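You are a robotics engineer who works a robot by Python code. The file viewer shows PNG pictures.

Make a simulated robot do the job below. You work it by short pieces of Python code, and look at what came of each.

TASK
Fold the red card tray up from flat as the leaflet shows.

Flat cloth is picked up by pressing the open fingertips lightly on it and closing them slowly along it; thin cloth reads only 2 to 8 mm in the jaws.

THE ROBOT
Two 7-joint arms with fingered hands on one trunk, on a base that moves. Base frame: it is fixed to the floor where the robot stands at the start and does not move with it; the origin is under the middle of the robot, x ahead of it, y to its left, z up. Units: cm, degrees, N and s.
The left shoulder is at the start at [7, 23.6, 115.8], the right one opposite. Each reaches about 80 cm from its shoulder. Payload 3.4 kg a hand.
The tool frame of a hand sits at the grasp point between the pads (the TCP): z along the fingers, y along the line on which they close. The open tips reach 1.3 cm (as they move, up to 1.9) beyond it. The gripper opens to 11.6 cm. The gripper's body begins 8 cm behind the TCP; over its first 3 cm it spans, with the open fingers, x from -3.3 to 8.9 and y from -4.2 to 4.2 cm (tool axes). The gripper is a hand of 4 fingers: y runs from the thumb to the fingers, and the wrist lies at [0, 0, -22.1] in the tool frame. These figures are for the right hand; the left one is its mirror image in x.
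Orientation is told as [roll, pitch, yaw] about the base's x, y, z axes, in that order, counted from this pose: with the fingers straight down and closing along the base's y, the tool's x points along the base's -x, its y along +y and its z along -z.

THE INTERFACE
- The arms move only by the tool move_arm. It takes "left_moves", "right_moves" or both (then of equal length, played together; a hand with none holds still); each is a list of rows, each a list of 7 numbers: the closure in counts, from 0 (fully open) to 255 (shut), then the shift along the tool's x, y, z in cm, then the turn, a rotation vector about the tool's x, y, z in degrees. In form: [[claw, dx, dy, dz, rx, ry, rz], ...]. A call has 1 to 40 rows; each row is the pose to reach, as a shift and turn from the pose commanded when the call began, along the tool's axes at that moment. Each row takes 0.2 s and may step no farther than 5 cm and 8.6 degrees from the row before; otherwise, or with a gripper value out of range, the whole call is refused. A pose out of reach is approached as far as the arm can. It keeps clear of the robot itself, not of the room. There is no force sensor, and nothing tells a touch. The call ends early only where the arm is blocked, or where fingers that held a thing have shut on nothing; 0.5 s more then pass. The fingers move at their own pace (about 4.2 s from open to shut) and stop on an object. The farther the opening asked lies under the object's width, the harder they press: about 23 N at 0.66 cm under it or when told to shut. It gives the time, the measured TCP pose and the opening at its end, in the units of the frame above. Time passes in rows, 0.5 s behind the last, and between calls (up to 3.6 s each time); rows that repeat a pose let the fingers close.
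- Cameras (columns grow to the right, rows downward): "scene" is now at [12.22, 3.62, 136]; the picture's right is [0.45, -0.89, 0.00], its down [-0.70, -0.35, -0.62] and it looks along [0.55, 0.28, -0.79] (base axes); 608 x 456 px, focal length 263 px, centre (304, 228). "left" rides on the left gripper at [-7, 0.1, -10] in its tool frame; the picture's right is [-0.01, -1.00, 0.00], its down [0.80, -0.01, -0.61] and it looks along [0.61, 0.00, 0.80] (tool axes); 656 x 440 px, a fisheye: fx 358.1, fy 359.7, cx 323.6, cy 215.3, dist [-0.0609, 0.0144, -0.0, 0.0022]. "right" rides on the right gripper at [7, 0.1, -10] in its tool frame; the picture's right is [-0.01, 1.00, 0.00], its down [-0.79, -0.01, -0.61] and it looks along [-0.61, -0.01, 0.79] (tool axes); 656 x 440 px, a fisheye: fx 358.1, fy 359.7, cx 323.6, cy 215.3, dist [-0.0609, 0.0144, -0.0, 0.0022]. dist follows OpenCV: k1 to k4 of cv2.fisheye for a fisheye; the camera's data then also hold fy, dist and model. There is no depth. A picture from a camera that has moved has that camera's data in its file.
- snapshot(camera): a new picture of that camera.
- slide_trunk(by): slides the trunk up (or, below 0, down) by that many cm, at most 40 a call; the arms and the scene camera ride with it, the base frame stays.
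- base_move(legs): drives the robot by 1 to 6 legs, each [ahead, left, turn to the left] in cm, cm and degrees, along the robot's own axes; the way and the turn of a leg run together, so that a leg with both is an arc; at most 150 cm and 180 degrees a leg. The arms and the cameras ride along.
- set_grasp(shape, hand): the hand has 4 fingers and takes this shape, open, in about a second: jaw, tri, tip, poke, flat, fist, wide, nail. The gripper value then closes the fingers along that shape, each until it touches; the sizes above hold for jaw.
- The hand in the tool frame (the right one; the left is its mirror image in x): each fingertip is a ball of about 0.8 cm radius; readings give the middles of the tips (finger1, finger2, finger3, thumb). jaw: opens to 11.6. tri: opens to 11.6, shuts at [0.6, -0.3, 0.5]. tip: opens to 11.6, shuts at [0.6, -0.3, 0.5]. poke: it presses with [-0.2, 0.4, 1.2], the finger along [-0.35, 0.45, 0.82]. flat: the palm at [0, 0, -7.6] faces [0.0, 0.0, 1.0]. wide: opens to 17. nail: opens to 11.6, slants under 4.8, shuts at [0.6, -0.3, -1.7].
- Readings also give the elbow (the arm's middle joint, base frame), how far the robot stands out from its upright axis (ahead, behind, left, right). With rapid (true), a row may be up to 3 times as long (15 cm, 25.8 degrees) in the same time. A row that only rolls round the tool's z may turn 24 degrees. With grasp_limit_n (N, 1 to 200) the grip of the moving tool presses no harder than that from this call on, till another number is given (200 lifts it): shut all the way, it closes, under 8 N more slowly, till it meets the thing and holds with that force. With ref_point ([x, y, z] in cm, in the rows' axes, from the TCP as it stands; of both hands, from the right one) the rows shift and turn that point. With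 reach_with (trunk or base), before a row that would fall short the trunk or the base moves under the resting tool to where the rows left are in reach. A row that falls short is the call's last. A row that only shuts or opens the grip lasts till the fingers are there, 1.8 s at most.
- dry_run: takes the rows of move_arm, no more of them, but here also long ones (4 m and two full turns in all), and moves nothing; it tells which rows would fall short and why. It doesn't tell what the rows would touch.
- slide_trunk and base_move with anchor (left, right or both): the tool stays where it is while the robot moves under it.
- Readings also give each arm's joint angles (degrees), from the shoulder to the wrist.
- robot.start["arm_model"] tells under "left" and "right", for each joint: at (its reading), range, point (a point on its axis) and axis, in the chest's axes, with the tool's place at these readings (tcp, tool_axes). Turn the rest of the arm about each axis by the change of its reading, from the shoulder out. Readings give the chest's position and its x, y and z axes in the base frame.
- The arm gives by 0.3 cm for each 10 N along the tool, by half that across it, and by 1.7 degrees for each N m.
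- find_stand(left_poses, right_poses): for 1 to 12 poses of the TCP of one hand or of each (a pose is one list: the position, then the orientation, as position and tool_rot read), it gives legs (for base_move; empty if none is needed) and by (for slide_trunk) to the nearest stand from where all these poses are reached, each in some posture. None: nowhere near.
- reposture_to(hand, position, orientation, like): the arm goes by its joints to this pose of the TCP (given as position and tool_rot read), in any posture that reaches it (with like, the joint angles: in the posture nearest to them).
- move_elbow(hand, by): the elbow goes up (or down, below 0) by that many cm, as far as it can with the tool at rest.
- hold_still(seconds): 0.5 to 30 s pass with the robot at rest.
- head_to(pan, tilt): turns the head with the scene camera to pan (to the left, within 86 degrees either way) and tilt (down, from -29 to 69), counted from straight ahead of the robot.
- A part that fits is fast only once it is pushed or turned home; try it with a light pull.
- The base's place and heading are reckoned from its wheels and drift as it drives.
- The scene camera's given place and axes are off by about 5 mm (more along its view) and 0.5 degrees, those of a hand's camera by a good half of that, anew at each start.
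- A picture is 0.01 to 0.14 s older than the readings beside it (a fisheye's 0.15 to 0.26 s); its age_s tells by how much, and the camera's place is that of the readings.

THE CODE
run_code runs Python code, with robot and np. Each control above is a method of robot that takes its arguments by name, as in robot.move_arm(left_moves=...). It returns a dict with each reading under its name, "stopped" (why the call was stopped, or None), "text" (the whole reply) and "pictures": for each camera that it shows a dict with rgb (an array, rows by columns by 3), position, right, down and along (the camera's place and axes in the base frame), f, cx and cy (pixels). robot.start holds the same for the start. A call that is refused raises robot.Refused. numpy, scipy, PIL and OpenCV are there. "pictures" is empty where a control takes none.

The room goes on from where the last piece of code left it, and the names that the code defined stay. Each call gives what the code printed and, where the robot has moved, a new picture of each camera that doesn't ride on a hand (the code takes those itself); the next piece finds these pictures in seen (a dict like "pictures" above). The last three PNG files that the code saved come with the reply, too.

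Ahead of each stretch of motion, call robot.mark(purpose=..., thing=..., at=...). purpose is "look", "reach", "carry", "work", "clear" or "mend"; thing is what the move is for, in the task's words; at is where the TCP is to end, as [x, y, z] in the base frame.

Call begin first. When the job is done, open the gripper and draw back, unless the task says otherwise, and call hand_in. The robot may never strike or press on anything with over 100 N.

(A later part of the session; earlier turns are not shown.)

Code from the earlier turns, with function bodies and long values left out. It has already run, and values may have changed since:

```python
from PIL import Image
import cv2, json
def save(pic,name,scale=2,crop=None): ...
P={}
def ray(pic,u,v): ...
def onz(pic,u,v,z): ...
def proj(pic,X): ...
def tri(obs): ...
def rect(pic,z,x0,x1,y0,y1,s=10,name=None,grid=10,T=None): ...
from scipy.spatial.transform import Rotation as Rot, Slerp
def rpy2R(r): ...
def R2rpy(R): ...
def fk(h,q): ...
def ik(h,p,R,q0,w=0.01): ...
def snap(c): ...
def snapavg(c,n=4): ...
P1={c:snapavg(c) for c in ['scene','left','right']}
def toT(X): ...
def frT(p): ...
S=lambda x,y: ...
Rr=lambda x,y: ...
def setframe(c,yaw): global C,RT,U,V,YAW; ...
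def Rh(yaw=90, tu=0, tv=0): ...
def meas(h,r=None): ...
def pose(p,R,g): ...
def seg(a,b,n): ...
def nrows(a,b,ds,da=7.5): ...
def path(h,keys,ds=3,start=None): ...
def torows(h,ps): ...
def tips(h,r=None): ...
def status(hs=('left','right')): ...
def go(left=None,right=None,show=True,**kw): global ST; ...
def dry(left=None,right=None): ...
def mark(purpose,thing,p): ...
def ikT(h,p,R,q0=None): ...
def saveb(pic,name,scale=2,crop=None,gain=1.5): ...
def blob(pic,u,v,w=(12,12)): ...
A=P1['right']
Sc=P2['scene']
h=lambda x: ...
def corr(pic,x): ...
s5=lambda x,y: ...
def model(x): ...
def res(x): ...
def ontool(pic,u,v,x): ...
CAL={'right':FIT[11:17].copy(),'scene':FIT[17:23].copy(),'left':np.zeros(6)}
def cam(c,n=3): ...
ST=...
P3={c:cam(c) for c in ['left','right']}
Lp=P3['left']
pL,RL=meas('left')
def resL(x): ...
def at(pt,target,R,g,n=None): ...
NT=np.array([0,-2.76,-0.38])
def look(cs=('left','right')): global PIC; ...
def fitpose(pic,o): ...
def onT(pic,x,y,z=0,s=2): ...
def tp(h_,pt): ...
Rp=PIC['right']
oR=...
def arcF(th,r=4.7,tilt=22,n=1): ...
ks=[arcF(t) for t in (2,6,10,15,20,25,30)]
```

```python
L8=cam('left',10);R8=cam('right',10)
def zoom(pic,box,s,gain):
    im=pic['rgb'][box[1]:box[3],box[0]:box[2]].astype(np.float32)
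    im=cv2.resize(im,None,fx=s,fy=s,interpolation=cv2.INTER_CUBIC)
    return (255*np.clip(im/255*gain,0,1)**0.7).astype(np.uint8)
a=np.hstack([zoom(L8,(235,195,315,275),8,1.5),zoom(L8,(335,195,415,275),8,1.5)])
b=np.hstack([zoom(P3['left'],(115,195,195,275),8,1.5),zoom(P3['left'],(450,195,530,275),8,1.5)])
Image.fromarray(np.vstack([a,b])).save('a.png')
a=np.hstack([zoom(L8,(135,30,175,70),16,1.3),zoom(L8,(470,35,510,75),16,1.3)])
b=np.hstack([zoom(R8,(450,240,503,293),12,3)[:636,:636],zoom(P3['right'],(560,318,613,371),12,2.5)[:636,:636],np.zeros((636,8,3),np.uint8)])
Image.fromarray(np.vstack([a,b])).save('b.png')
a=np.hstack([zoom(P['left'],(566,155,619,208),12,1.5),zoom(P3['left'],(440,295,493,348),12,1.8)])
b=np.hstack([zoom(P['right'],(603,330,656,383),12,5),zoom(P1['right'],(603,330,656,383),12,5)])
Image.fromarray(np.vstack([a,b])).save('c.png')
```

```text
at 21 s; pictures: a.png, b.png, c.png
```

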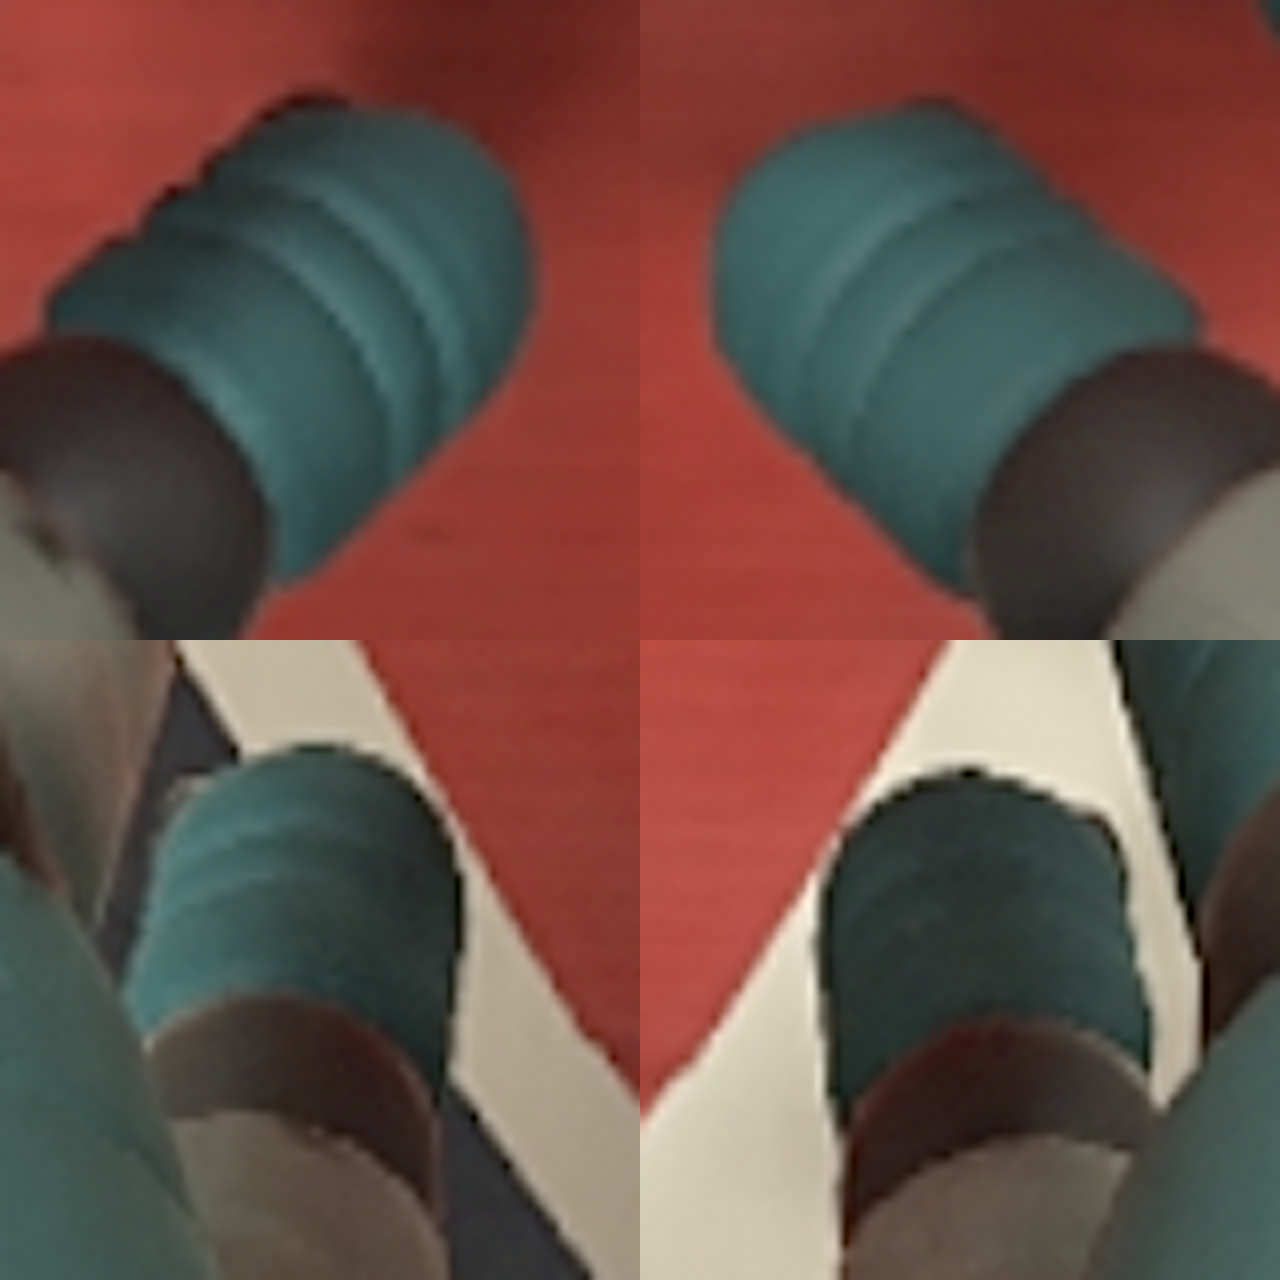

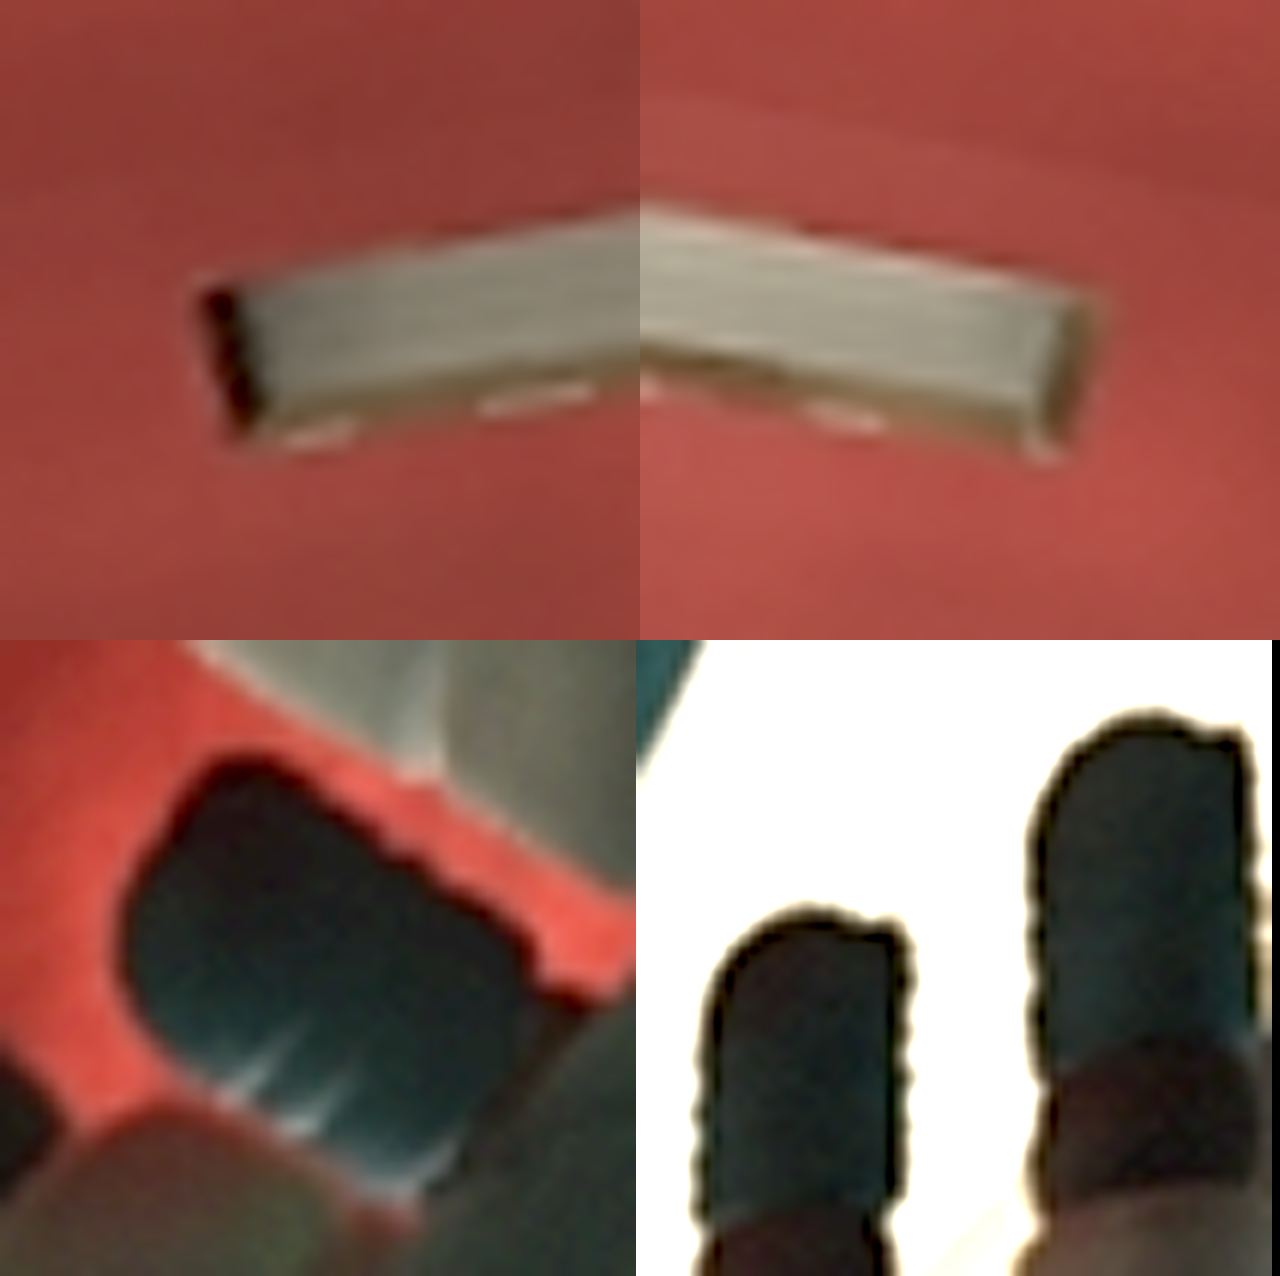

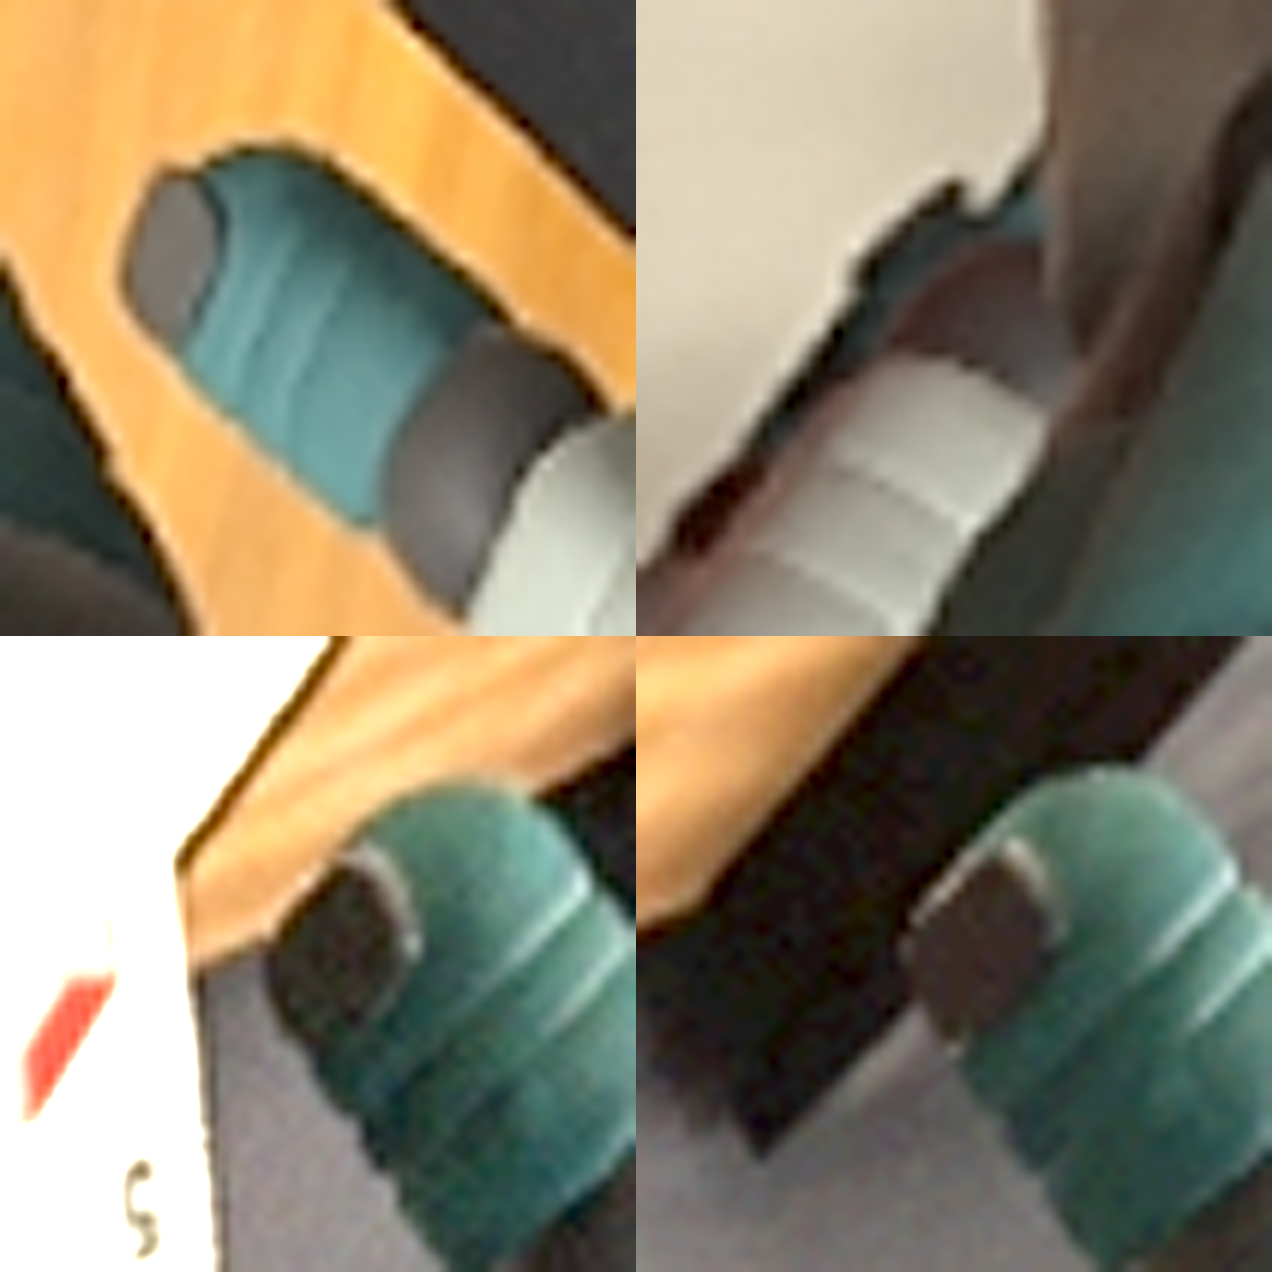

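```python
kl=at([-1.9,0,0.5],[0,7.5,0.8-0.7],Rh(90,-18),222,5)
R_=Rh(90,0,8)
ks=[at(NT,[13.3,-1,0.4],R_,160,4),at(NT,[13.2,-1,-1.05],R_,160,4),at(NT,[12.0,-1,-1.05],R_,160,5)]
mark('mend','far long wall of the red card tray',ks[-1][0])
go(left=path('left',[kl]),right=path('right',ks))
look(('right','left'));saveb(PIC['right'],'c.png',5,(150,100,350,340),2.5)
print(tp('right',NT))
```

```text
t 24.1 stopped None
left T [0.05 5.9  1.85] err [0.05 0.05 0.69] rot err [0.3  0.   0.11] gap 1.45 g 222.0 q [  75.   41. -101.  116. -106.   59.   78.] elbow [-8.4  40.83 30.9 ]
   tips tool [[-1.91, 1.62, 0.37], [1.89, 1.46, 0.48], [1.97, -1.46, 0.45], [-1.88, -1.42, 0.5]]  tray [[-1.57, 7.6, 0.92], [-1.41, 3.95, 1.97], [1.51, 3.89, 2.02], [1.47, 7.54, 0.81]]
right T [ 9.31 -1.11 -0.47] err [ 0.09 -0.11  0.58] rot err [-0.1  -0.9   0.01] gap 4.51 g 160.0 q [  74.   12.  -96.   71.   84.  -80. -121.] elbow [ -4.76 -25.3   29.39]
   tips tool [[1.91, 2.62, -1.47], [-1.93, 2.7, -1.48], [-1.97, -2.75, -1.41], [1.9, -2.86, -1.37]]  tray [[6.89, -3.02, 1.32], [6.81, 0.82, 1.33], [12.21, 0.86, 0.59], [12.31, -3.01, 0.54]]
[12.09 -1.11 -0.43]
at 24 s; pictures: scene, a.png, b.png, c.png
```

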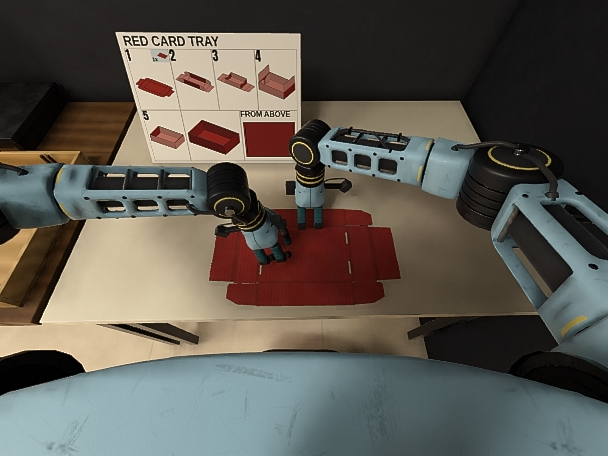

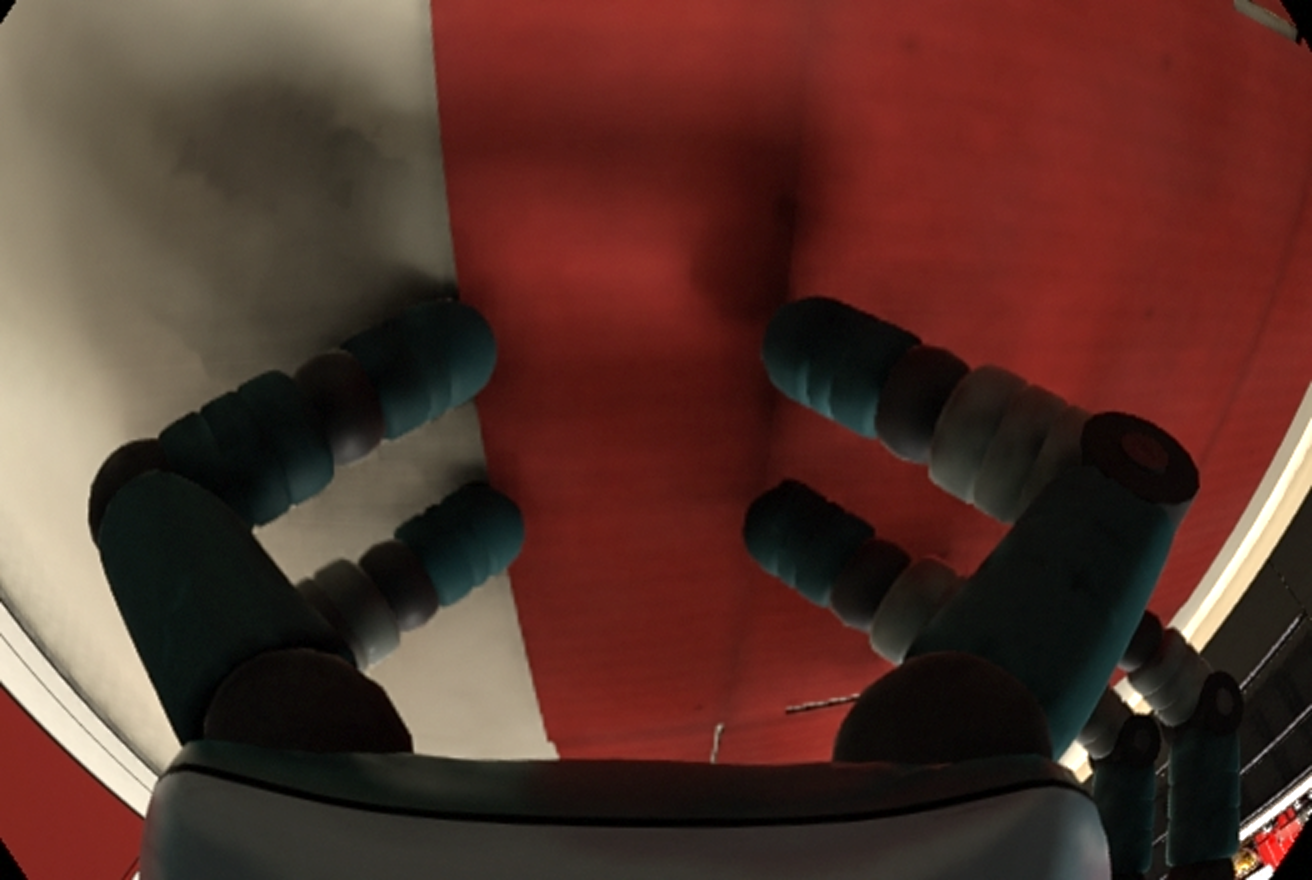

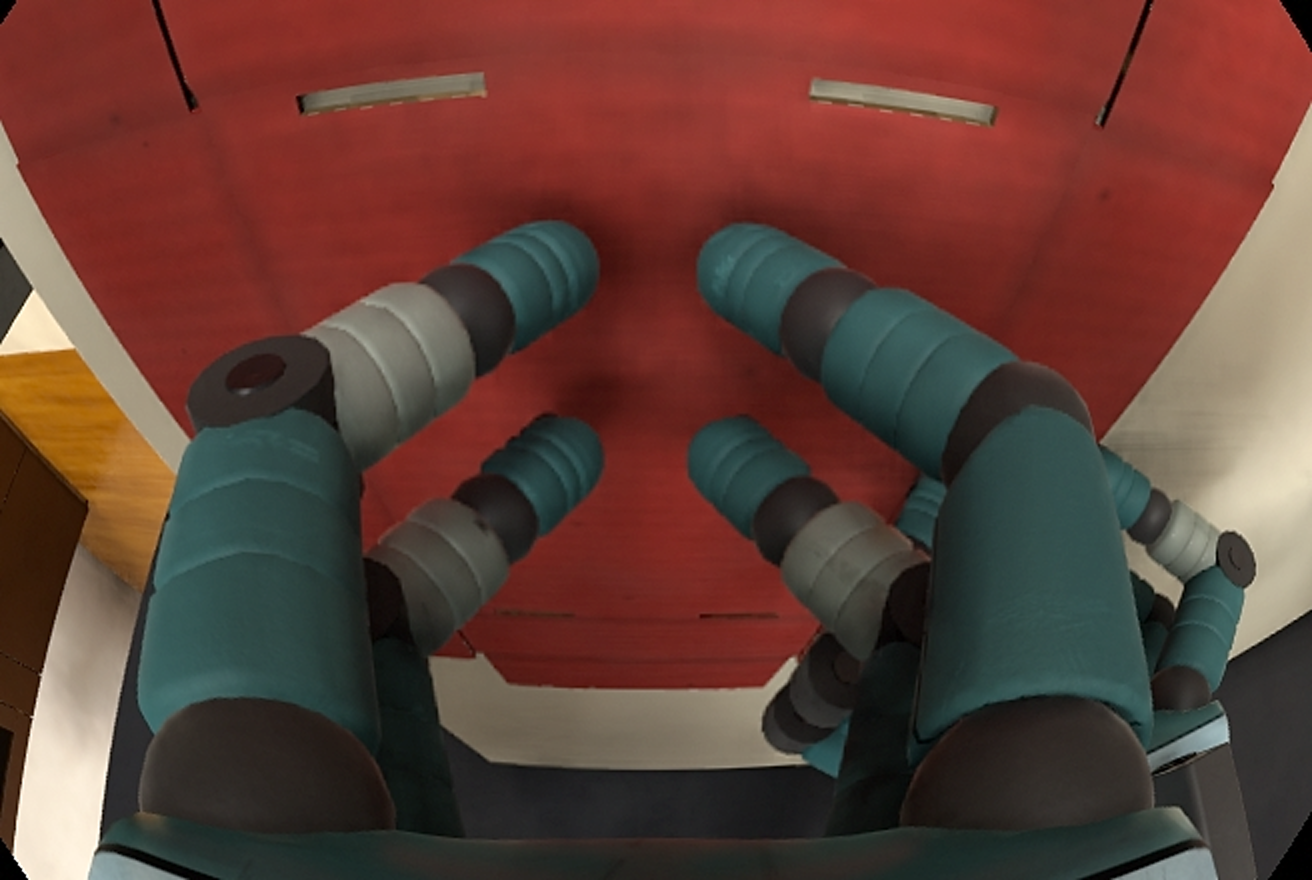

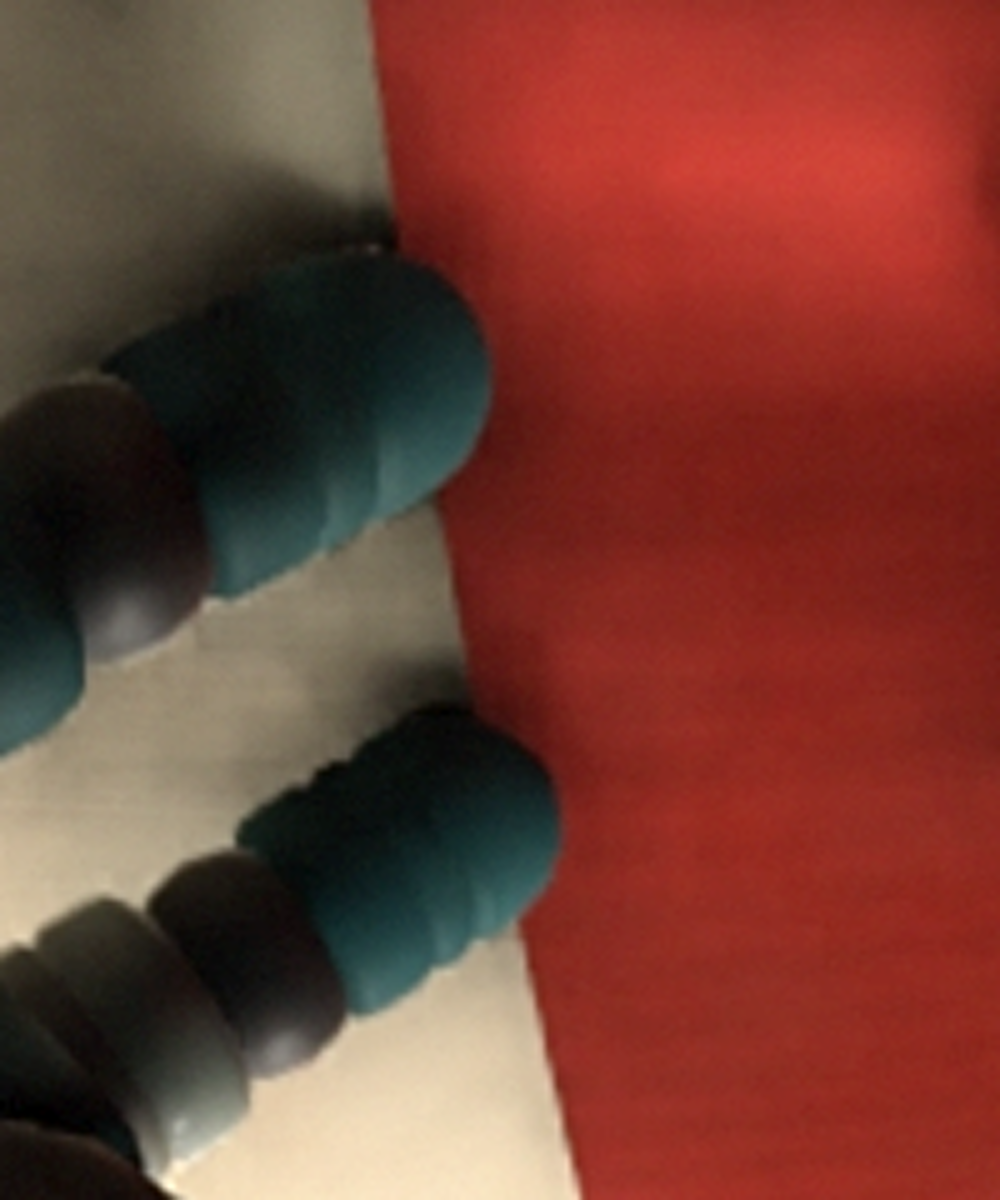

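```python
def arcF(th,r=4.45,tilt=8,n=1): 
    t=np.radians(th);return at(NT,[7.5+r*np.cos(t),-1,-0.3+r*np.sin(t)],Rh(90,0,tilt),160,n)
ks=[arcF(t,tilt=8+t*0.5) for t in (0,4,10,17,24,30)]
mark('work','far long wall of the red card tray',ks[-1][0])
go(right=path('right',ks))
look(('right','left'));saveb(PIC['right'],'c.png',5,(150,100,350,340),2.5)
print(tp('right',NT))
```

```text
t 25.8 stopped None
right T [ 8.42 -1.27  2.64] err [-0.24 -0.27 -0.01] rot err [ 0.2  -0.1  -0.09] gap 4.3 g 160.0 q [  74.    4.  -91.   53.   96.  -94. -132.] elbow [ -4.62 -21.4   29.6 ]
   tips tool [[1.91, 2.62, -1.47], [-1.93, 2.7, -1.48], [-1.91, -2.66, -1.61], [1.95, -2.69, -1.54]]  tray [[6.58, -3.18, 5.01], [6.52, 0.66, 5.06], [11.5, 0.64, 3.1], [11.5, -3.22, 3.01]]
[11.11 -1.27  1.92]
at 26 s; pictures: scene, a.png, b.png, c.png
```

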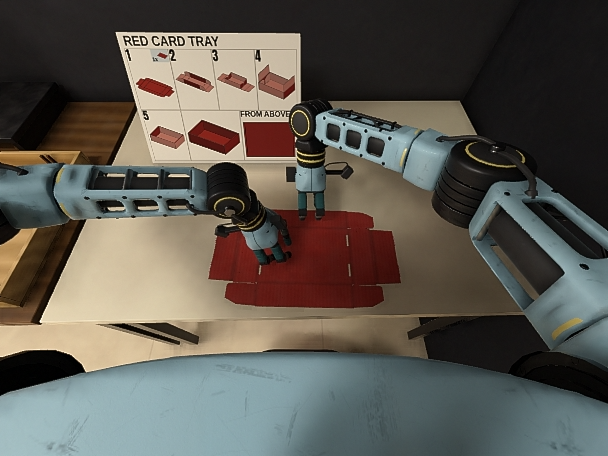

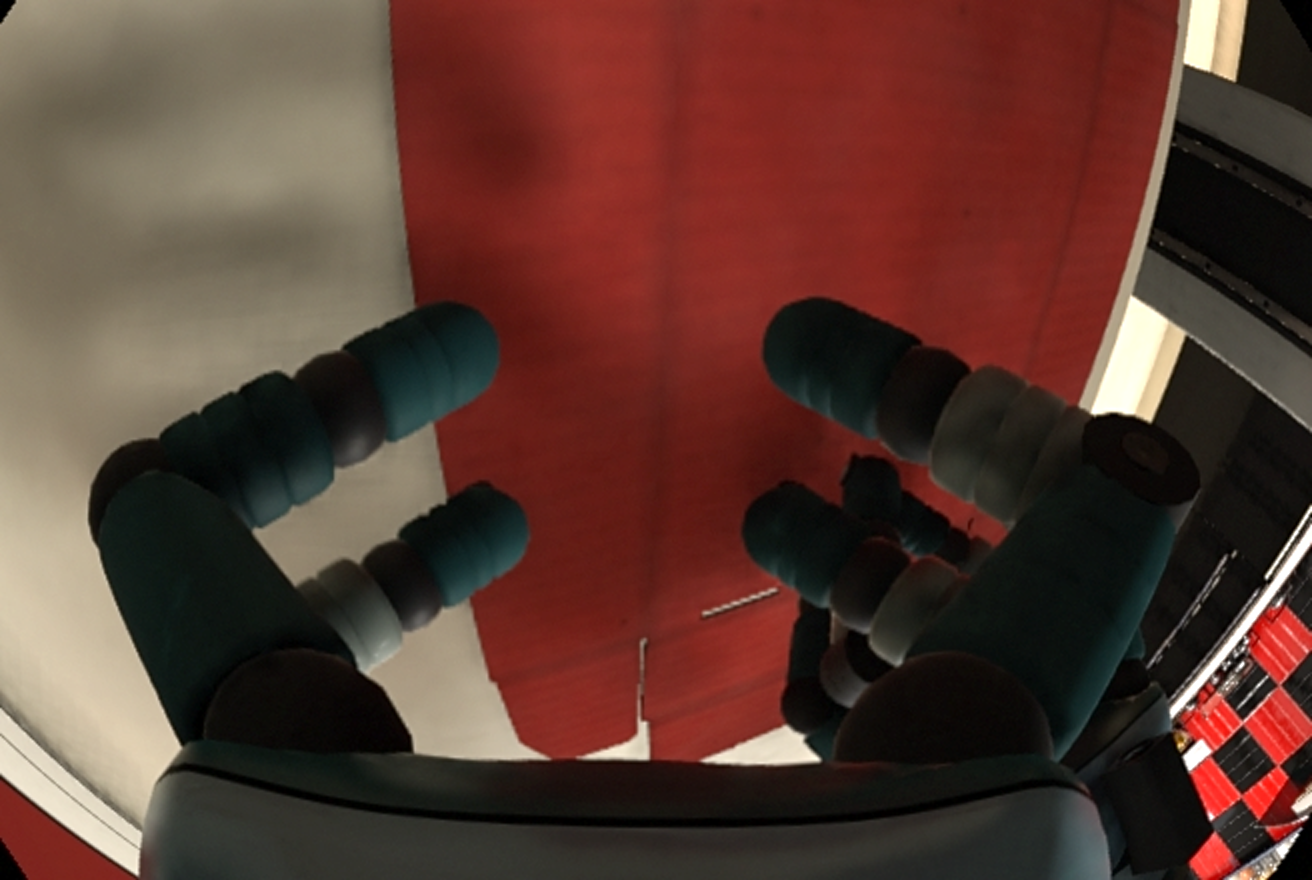

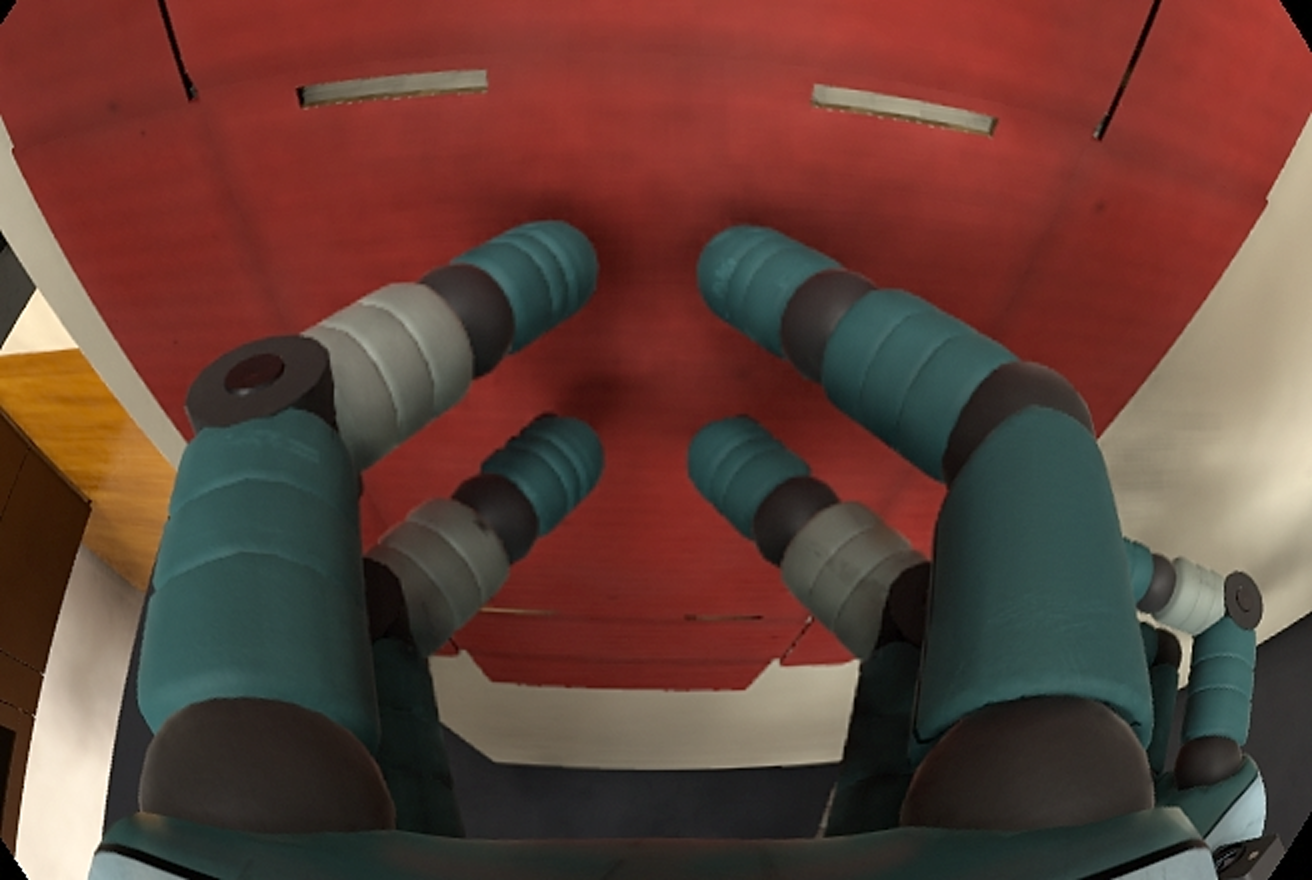

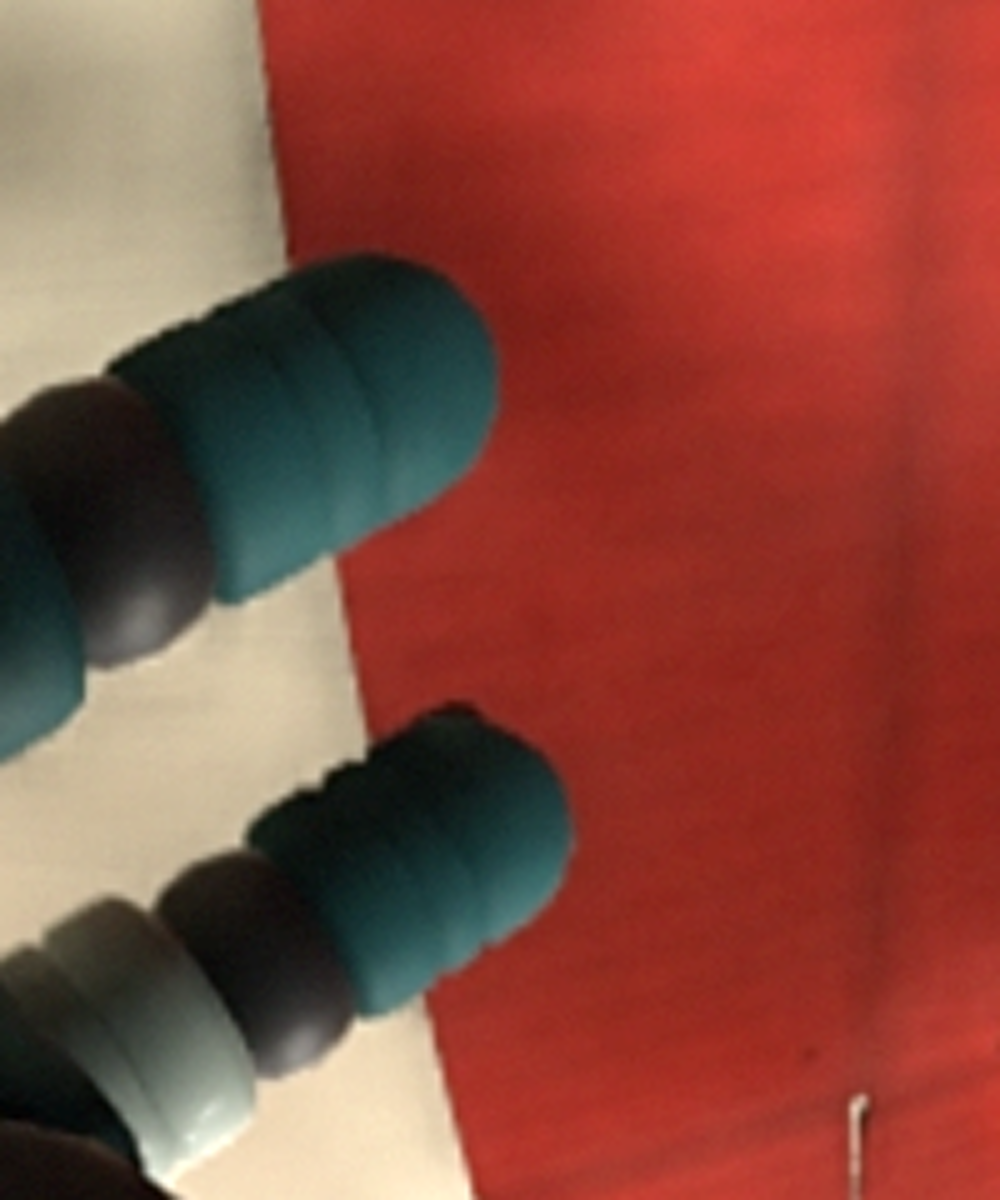

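```python
Lq=cam('left',8);Rq=cam('right',8)
for nm,pic,pts in [('now',Lq,[(12,150),(191,95),(1100,133),(1268,202)]),('before',L8,[(16,165),(191,105),(1102,120),(1277,188)])]:
    X=np.array([onT(pic,*xy,-0.12) for xy in pts]);print(nm,X.tolist(),np.linalg.norm(np.diff(X,axis=0),axis=1))
print('edge L',[onT(Lq,*xy,-0.28) for xy in [(0,213),(80,343),(160,449),(492,760)]])
print('edge R',[onT(Rq,*xy,-0.15) for xy in [(1190,10),(1160,200),(1100,390)]])
print('edge A',[onT(corr(A,CAL['right']),*xy,-0.15) for xy in [(0,158),(300,51),(660,3),(1000,37),(1300,132)]])
pB,RB=meas('left')
for n,xy,x in [('tip',(553,267),-1.9),('dip',(461,320),-1.9),('pipface',(263,380),-2.85),('dip2',(496,519),1.9)]: print(n,ontool(Lq,h(xy[0]),h(xy[1]),x))
pB,RB=pL,RL;Lc=corr(Lp,CAL['left'])
for n,xy,x in [('tip',(256,284),-1.9),('dip',(235,335),-1.9),('pipface',(157,420),-2.85),('dip2',(303,520),1.9),('mcp',(265,805),-1.9)]: print(n,ontool(Lc,h(xy[0]),h(xy[1]),x))
Image.fromarray(zoom(Rq,(405,215,495,295),12,4)).save('a.png')
rect(PIC['scene'],0,-18,15,-24,24,26,'b.png',5,frT);
print(ST['text'])
```

```text
now [[-12.34886291465094, 11.051485936565852, -0.12000000000000455], [-7.370146639734332, 10.953347183723249, -0.12000000000000455], [7.241952328831731, 10.343641739162006, -0.12000000000000455], [12.39253431487068, 9.968867640791482, -0.12000000000000455]] [ 4.98 14.62  5.16]
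before [[-12.128256363643583, 10.672959125336096, -0.12000000000000455], [-7.179731658006322, 10.758991627914892, -0.12000000000000455], [7.3034998200884775, 10.620040021614532, -0.12000000000000455], [12.534734201484637, 10.398253724879147, -0.12000000000000455]] [ 4.95 14.48  5.24]
edge L [array([-14.15,   9.62,  -0.28]), array([-14.34,   5.22,  -0.28]), array([-14.46,   0.43,  -0.28]), array([-14.84, -54.84,  -0.28])]
edge R [array([-14.39, -10.49,  -0.15]), array([-14.72,  -2.58,  -0.15]), array([-14.46,   6.39,  -0.15])]
edge A [array([-14.72, -36.61,  -0.15]), array([-14.63, -13.14,  -0.15]), array([-14.65,   2.8 ,  -0.15]), array([-14.41,  17.87,  -0.15]), array([-14.06,  40.84,  -0.15])]
tip [-1.9   1.57  0.83]
dip [-1.9   2.69 -0.87]
pipface [-2.85  4.23 -3.74]
dip2 [ 1.9   2.63 -0.91]
tip [-1.9   6.66  0.47]
dip [-1.9   6.13 -1.27]
pipface [-2.85  5.02 -4.62]
dip2 [ 1.9   6.09 -1.23]
mcp [-1.9   2.76 -7.86]
clock: 25.8
left_position: [56.87, 25.88, 80.31]
left_tool_rot: [0.2, 17.7, 103.6]
left_finger_gap: 1.46
left_shape: jaw
left_fingertips: [[-1.9, 1.54, 0.52], [1.89, 1.46, 0.48], [1.97, -1.46, 0.45], [-1.94, -1.56, 0.5]]
left_joint angles: [74.7, 41.3, -100.8, 115.8, -105.9, 59.3, 77.5]
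left_elbow: [40.41, 57.96, 109.23]
right_position: [66.78, 21.09, 80.97]
right_tool_rot: [22.9, -0.2, 103.7]
right_finger_gap: 4.3
right_shape: nail
right_fingertips: [[1.91, 2.62, -1.47], [-1.93, 2.7, -1.48], [-1.91, -2.66, -1.61], [1.95, -2.69, -1.54]]
right_joint angles: [73.9, 4.5, -91.4, 53.3, 95.7, -93.6, -132.4]
right_elbow: [58.91, -1.57, 107.93]
right joints allow a turn about the tool's z of: [310.0, -40.0]
trunk travel left (down, up): [-66.4, 27.6]
robot x, y, heading: [21.41, 13.45, 12.5]
stands out: [60.6, 26.3, 46.1, 29.7]
chest position: [21.45, 13.04, 115.72]
chest axes: [[0.9764, 0.2161, -0.0004], [-0.2161, 0.9764, -0.0002], [0.0004, 0.0003, 1.0]]
head pan, tilt: [0.1, 59.9]
at 26 s; pictures: a.png, b.png
```

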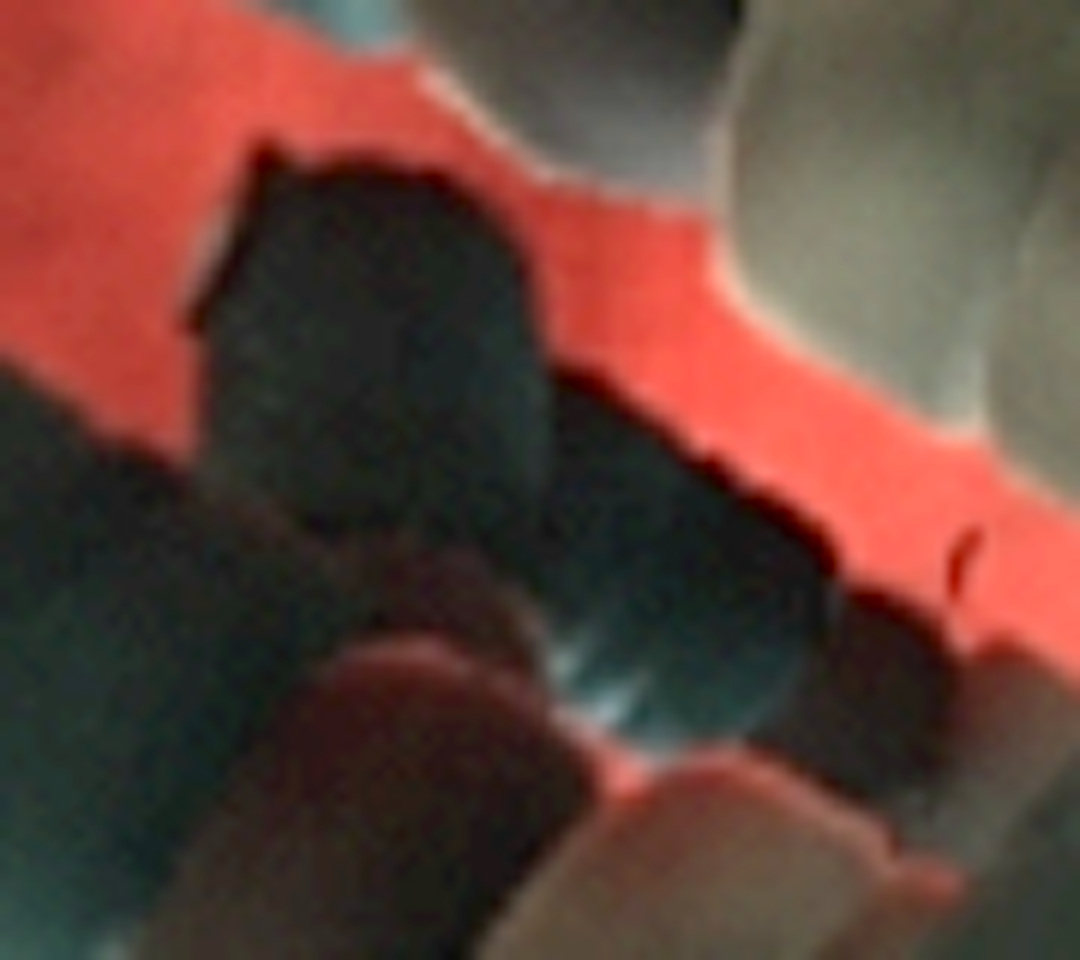

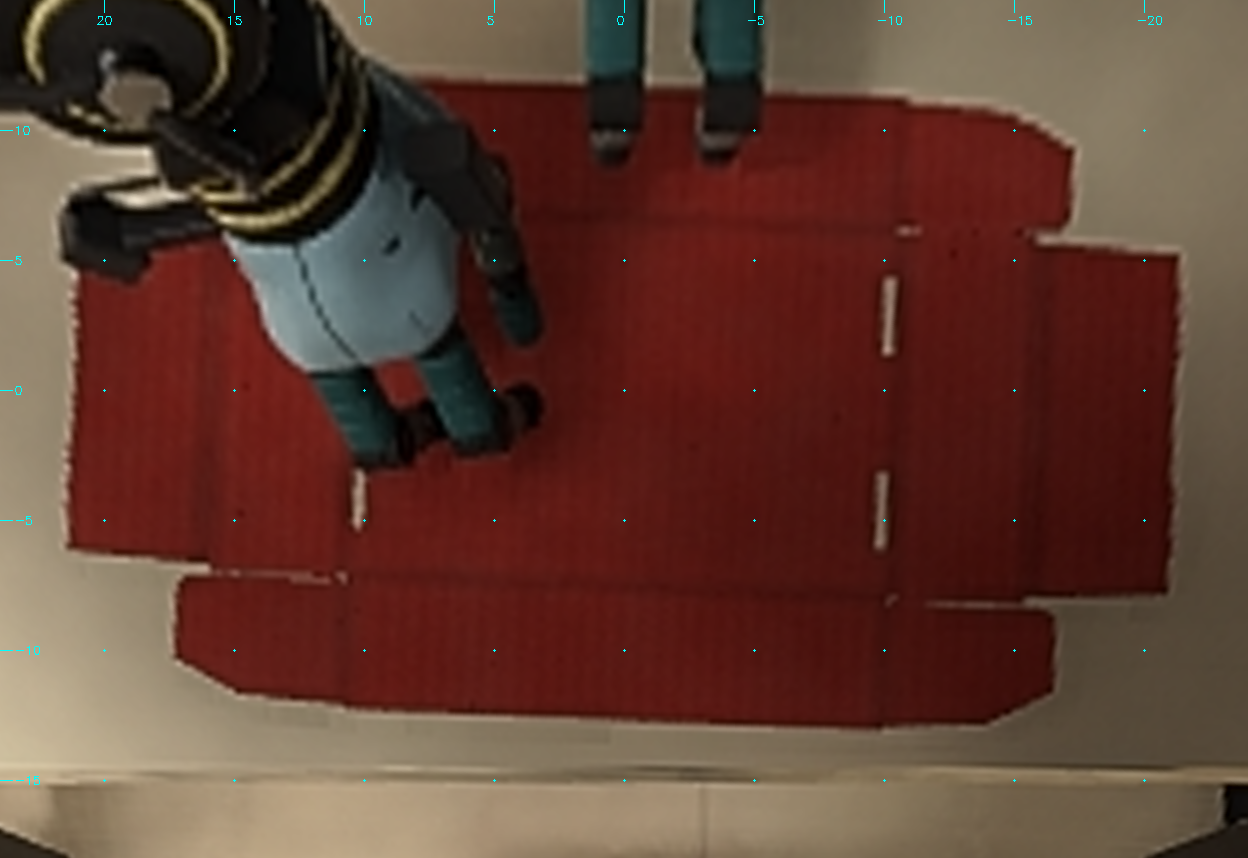

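```python
BT=np.array([0,-2.72,-1.52]);BF=np.array([0,2.72,-1.5])
l1=path('left',[pose([-0.2,6.0,2.8],Rh(90,-16),79)+[2],pose([-1.83,6.77,2.0],Rh(87.6),79)+[9],pose([-1.83,6.77,0.78],Rh(87.6),79)+[4]])
for p in l1:p[2]=79
r1=path('right',[at(BT,[13.5,-4.5,2.5],Rh(90,0,22),160,8)])
l2=path('left',[pose([-12.49,6.71,0.78],Rh(89.5),79)+[12]],start=l1[-1])
r2=path('right',[at(BT,[-10.95+13.9,-4.5,1.0],Rh(89.5,0,32),160,12)],start=r1[-1])
def rotabout(k,pt,axis,deg):
    Q=Rot.from_rotvec(RT@np.array(axis,float)*np.radians(deg)).as_matrix();c=frT(pt)
    return [c+Q@(k[0]-c),Q@k[1],k[2]]
l3=[rotabout(l2[-1],[-14.55,0,-0.28],[0,1,0],-a) for a in (3,6,9,10.5)]
dry(left=l1+l2+l3,right=r1+[r1[-1]]*7+r2)
print(ikT('right',toT(r2[-1][0]),Rh(89.5,0,32))[:2])
```

```text
every row is in reach
left fingertips at the last pose, as now bent (base frame): [[42.5, 25.3, 78.7], [43.4, 21.6, 78.7], [46.3, 22.3, 79.2], [45.4, 26.0, 79.3]]
right fingertips at the last pose, as now bent (base frame): [[58.1, 13.5, 82.2], [57.2, 17.2, 82.2], [61.7, 18.3, 79.3], [62.6, 14.6, 79.3]]
(array([  69.33,   16.99,  -92.65,   74.03,   99.92,  -94.29, -123.49]), np.float64(0.014845804990287594))
at 26 s; pictures: scene
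```

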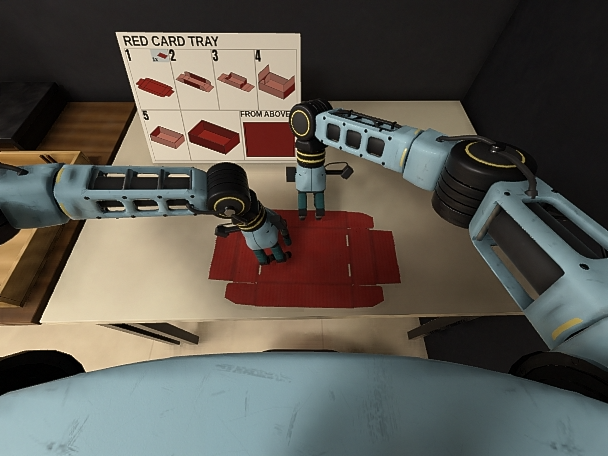

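```python
mark('reach','floor of the red card tray',l1[-1][0])
go(left=l1,right=r1)
r2=path('right',[at(BT,[-10.95+13.9,-4.5,1.2],Rh(89.5,0,32),160,12)])
mark('carry','red card tray',l2[-1][0])
go(left=l2,right=r2)
look(('right','left'))
rect(PIC['scene'],-0.1,-26,6,-24,24,26,'c.png',5,frT);
```

```text
t 29.0 stopped None
left T [-1.85  6.91  1.  ] err [-0.02  0.14  0.22] rot err [0.   0.   0.21] gap 7.86 g 79 q [  79.   29. -106.  114. -108.   75.   87.] elbow [-5.22 35.92 31.98]
   tips tool [[-1.91, 4.81, 0.41], [1.91, 4.81, 0.33], [1.93, -4.82, 0.4], [-1.78, -4.92, 0.49]]  tray [[-6.59, 9.0, 0.59], [-6.73, 5.18, 0.67], [2.89, 4.8, 0.6], [3.13, 8.5, 0.51]]
right T [10.28 -4.73  2.14] err [-0.13 -0.23  0.03] rot err [ 0.1   0.4  -0.09] gap 4.3 g 160.0 q [  74.    8.  -91.   52.   95.  -94. -137.] elbow [ -4.42 -23.23  29.74]
   tips tool [[1.91, 2.62, -1.47], [-1.93, 2.7, -1.48], [-1.91, -2.66, -1.61], [1.95, -2.69, -1.54]]  tray [[8.42, -6.64, 4.5], [8.35, -2.8, 4.54], [13.36, -2.82, 2.62], [13.35, -6.68, 2.54]]
t 32.0 stopped None
left T [-12.63   6.75   1.06] err [-0.14  0.04  0.28] rot err [ 0.19 -0.6  -0.29] gap 7.86 g 79.0 q [  76.   28. -110.  132. -118.   79.  109.] elbow [-5.36 35.19 30.33]
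   tips tool [[-1.94, 5.08, 0.4], [1.93, 5.4, 0.29], [1.81, -4.91, 0.42], [-1.9, -4.76, 0.41]]  tray [[-17.68, 8.76, 0.62], [-18.05, 4.9, 0.71], [-7.74, 4.88, 0.69], [-7.84, 8.59, 0.71]]
right T [-0.3  -4.64  1.49] err [-0.14 -0.17  0.14] rot err [-0.03  0.1  -0.16] gap 4.3 g 160.0 q [  69.   19.  -92.   77.  100.  -94. -122.] elbow [ -5.83 -28.34  27.84]
   tips tool [[1.91, 2.62, -1.47], [-1.93, 2.7, -1.48], [-1.91, -2.66, -1.61], [1.95, -2.69, -1.54]]  tray [[-1.76, -6.52, 4.14], [-1.78, -2.68, 4.17], [2.83, -2.77, 1.43], [2.78, -6.63, 1.38]]
at 32 s; pictures: scene, a.png, b.png, c.png
```

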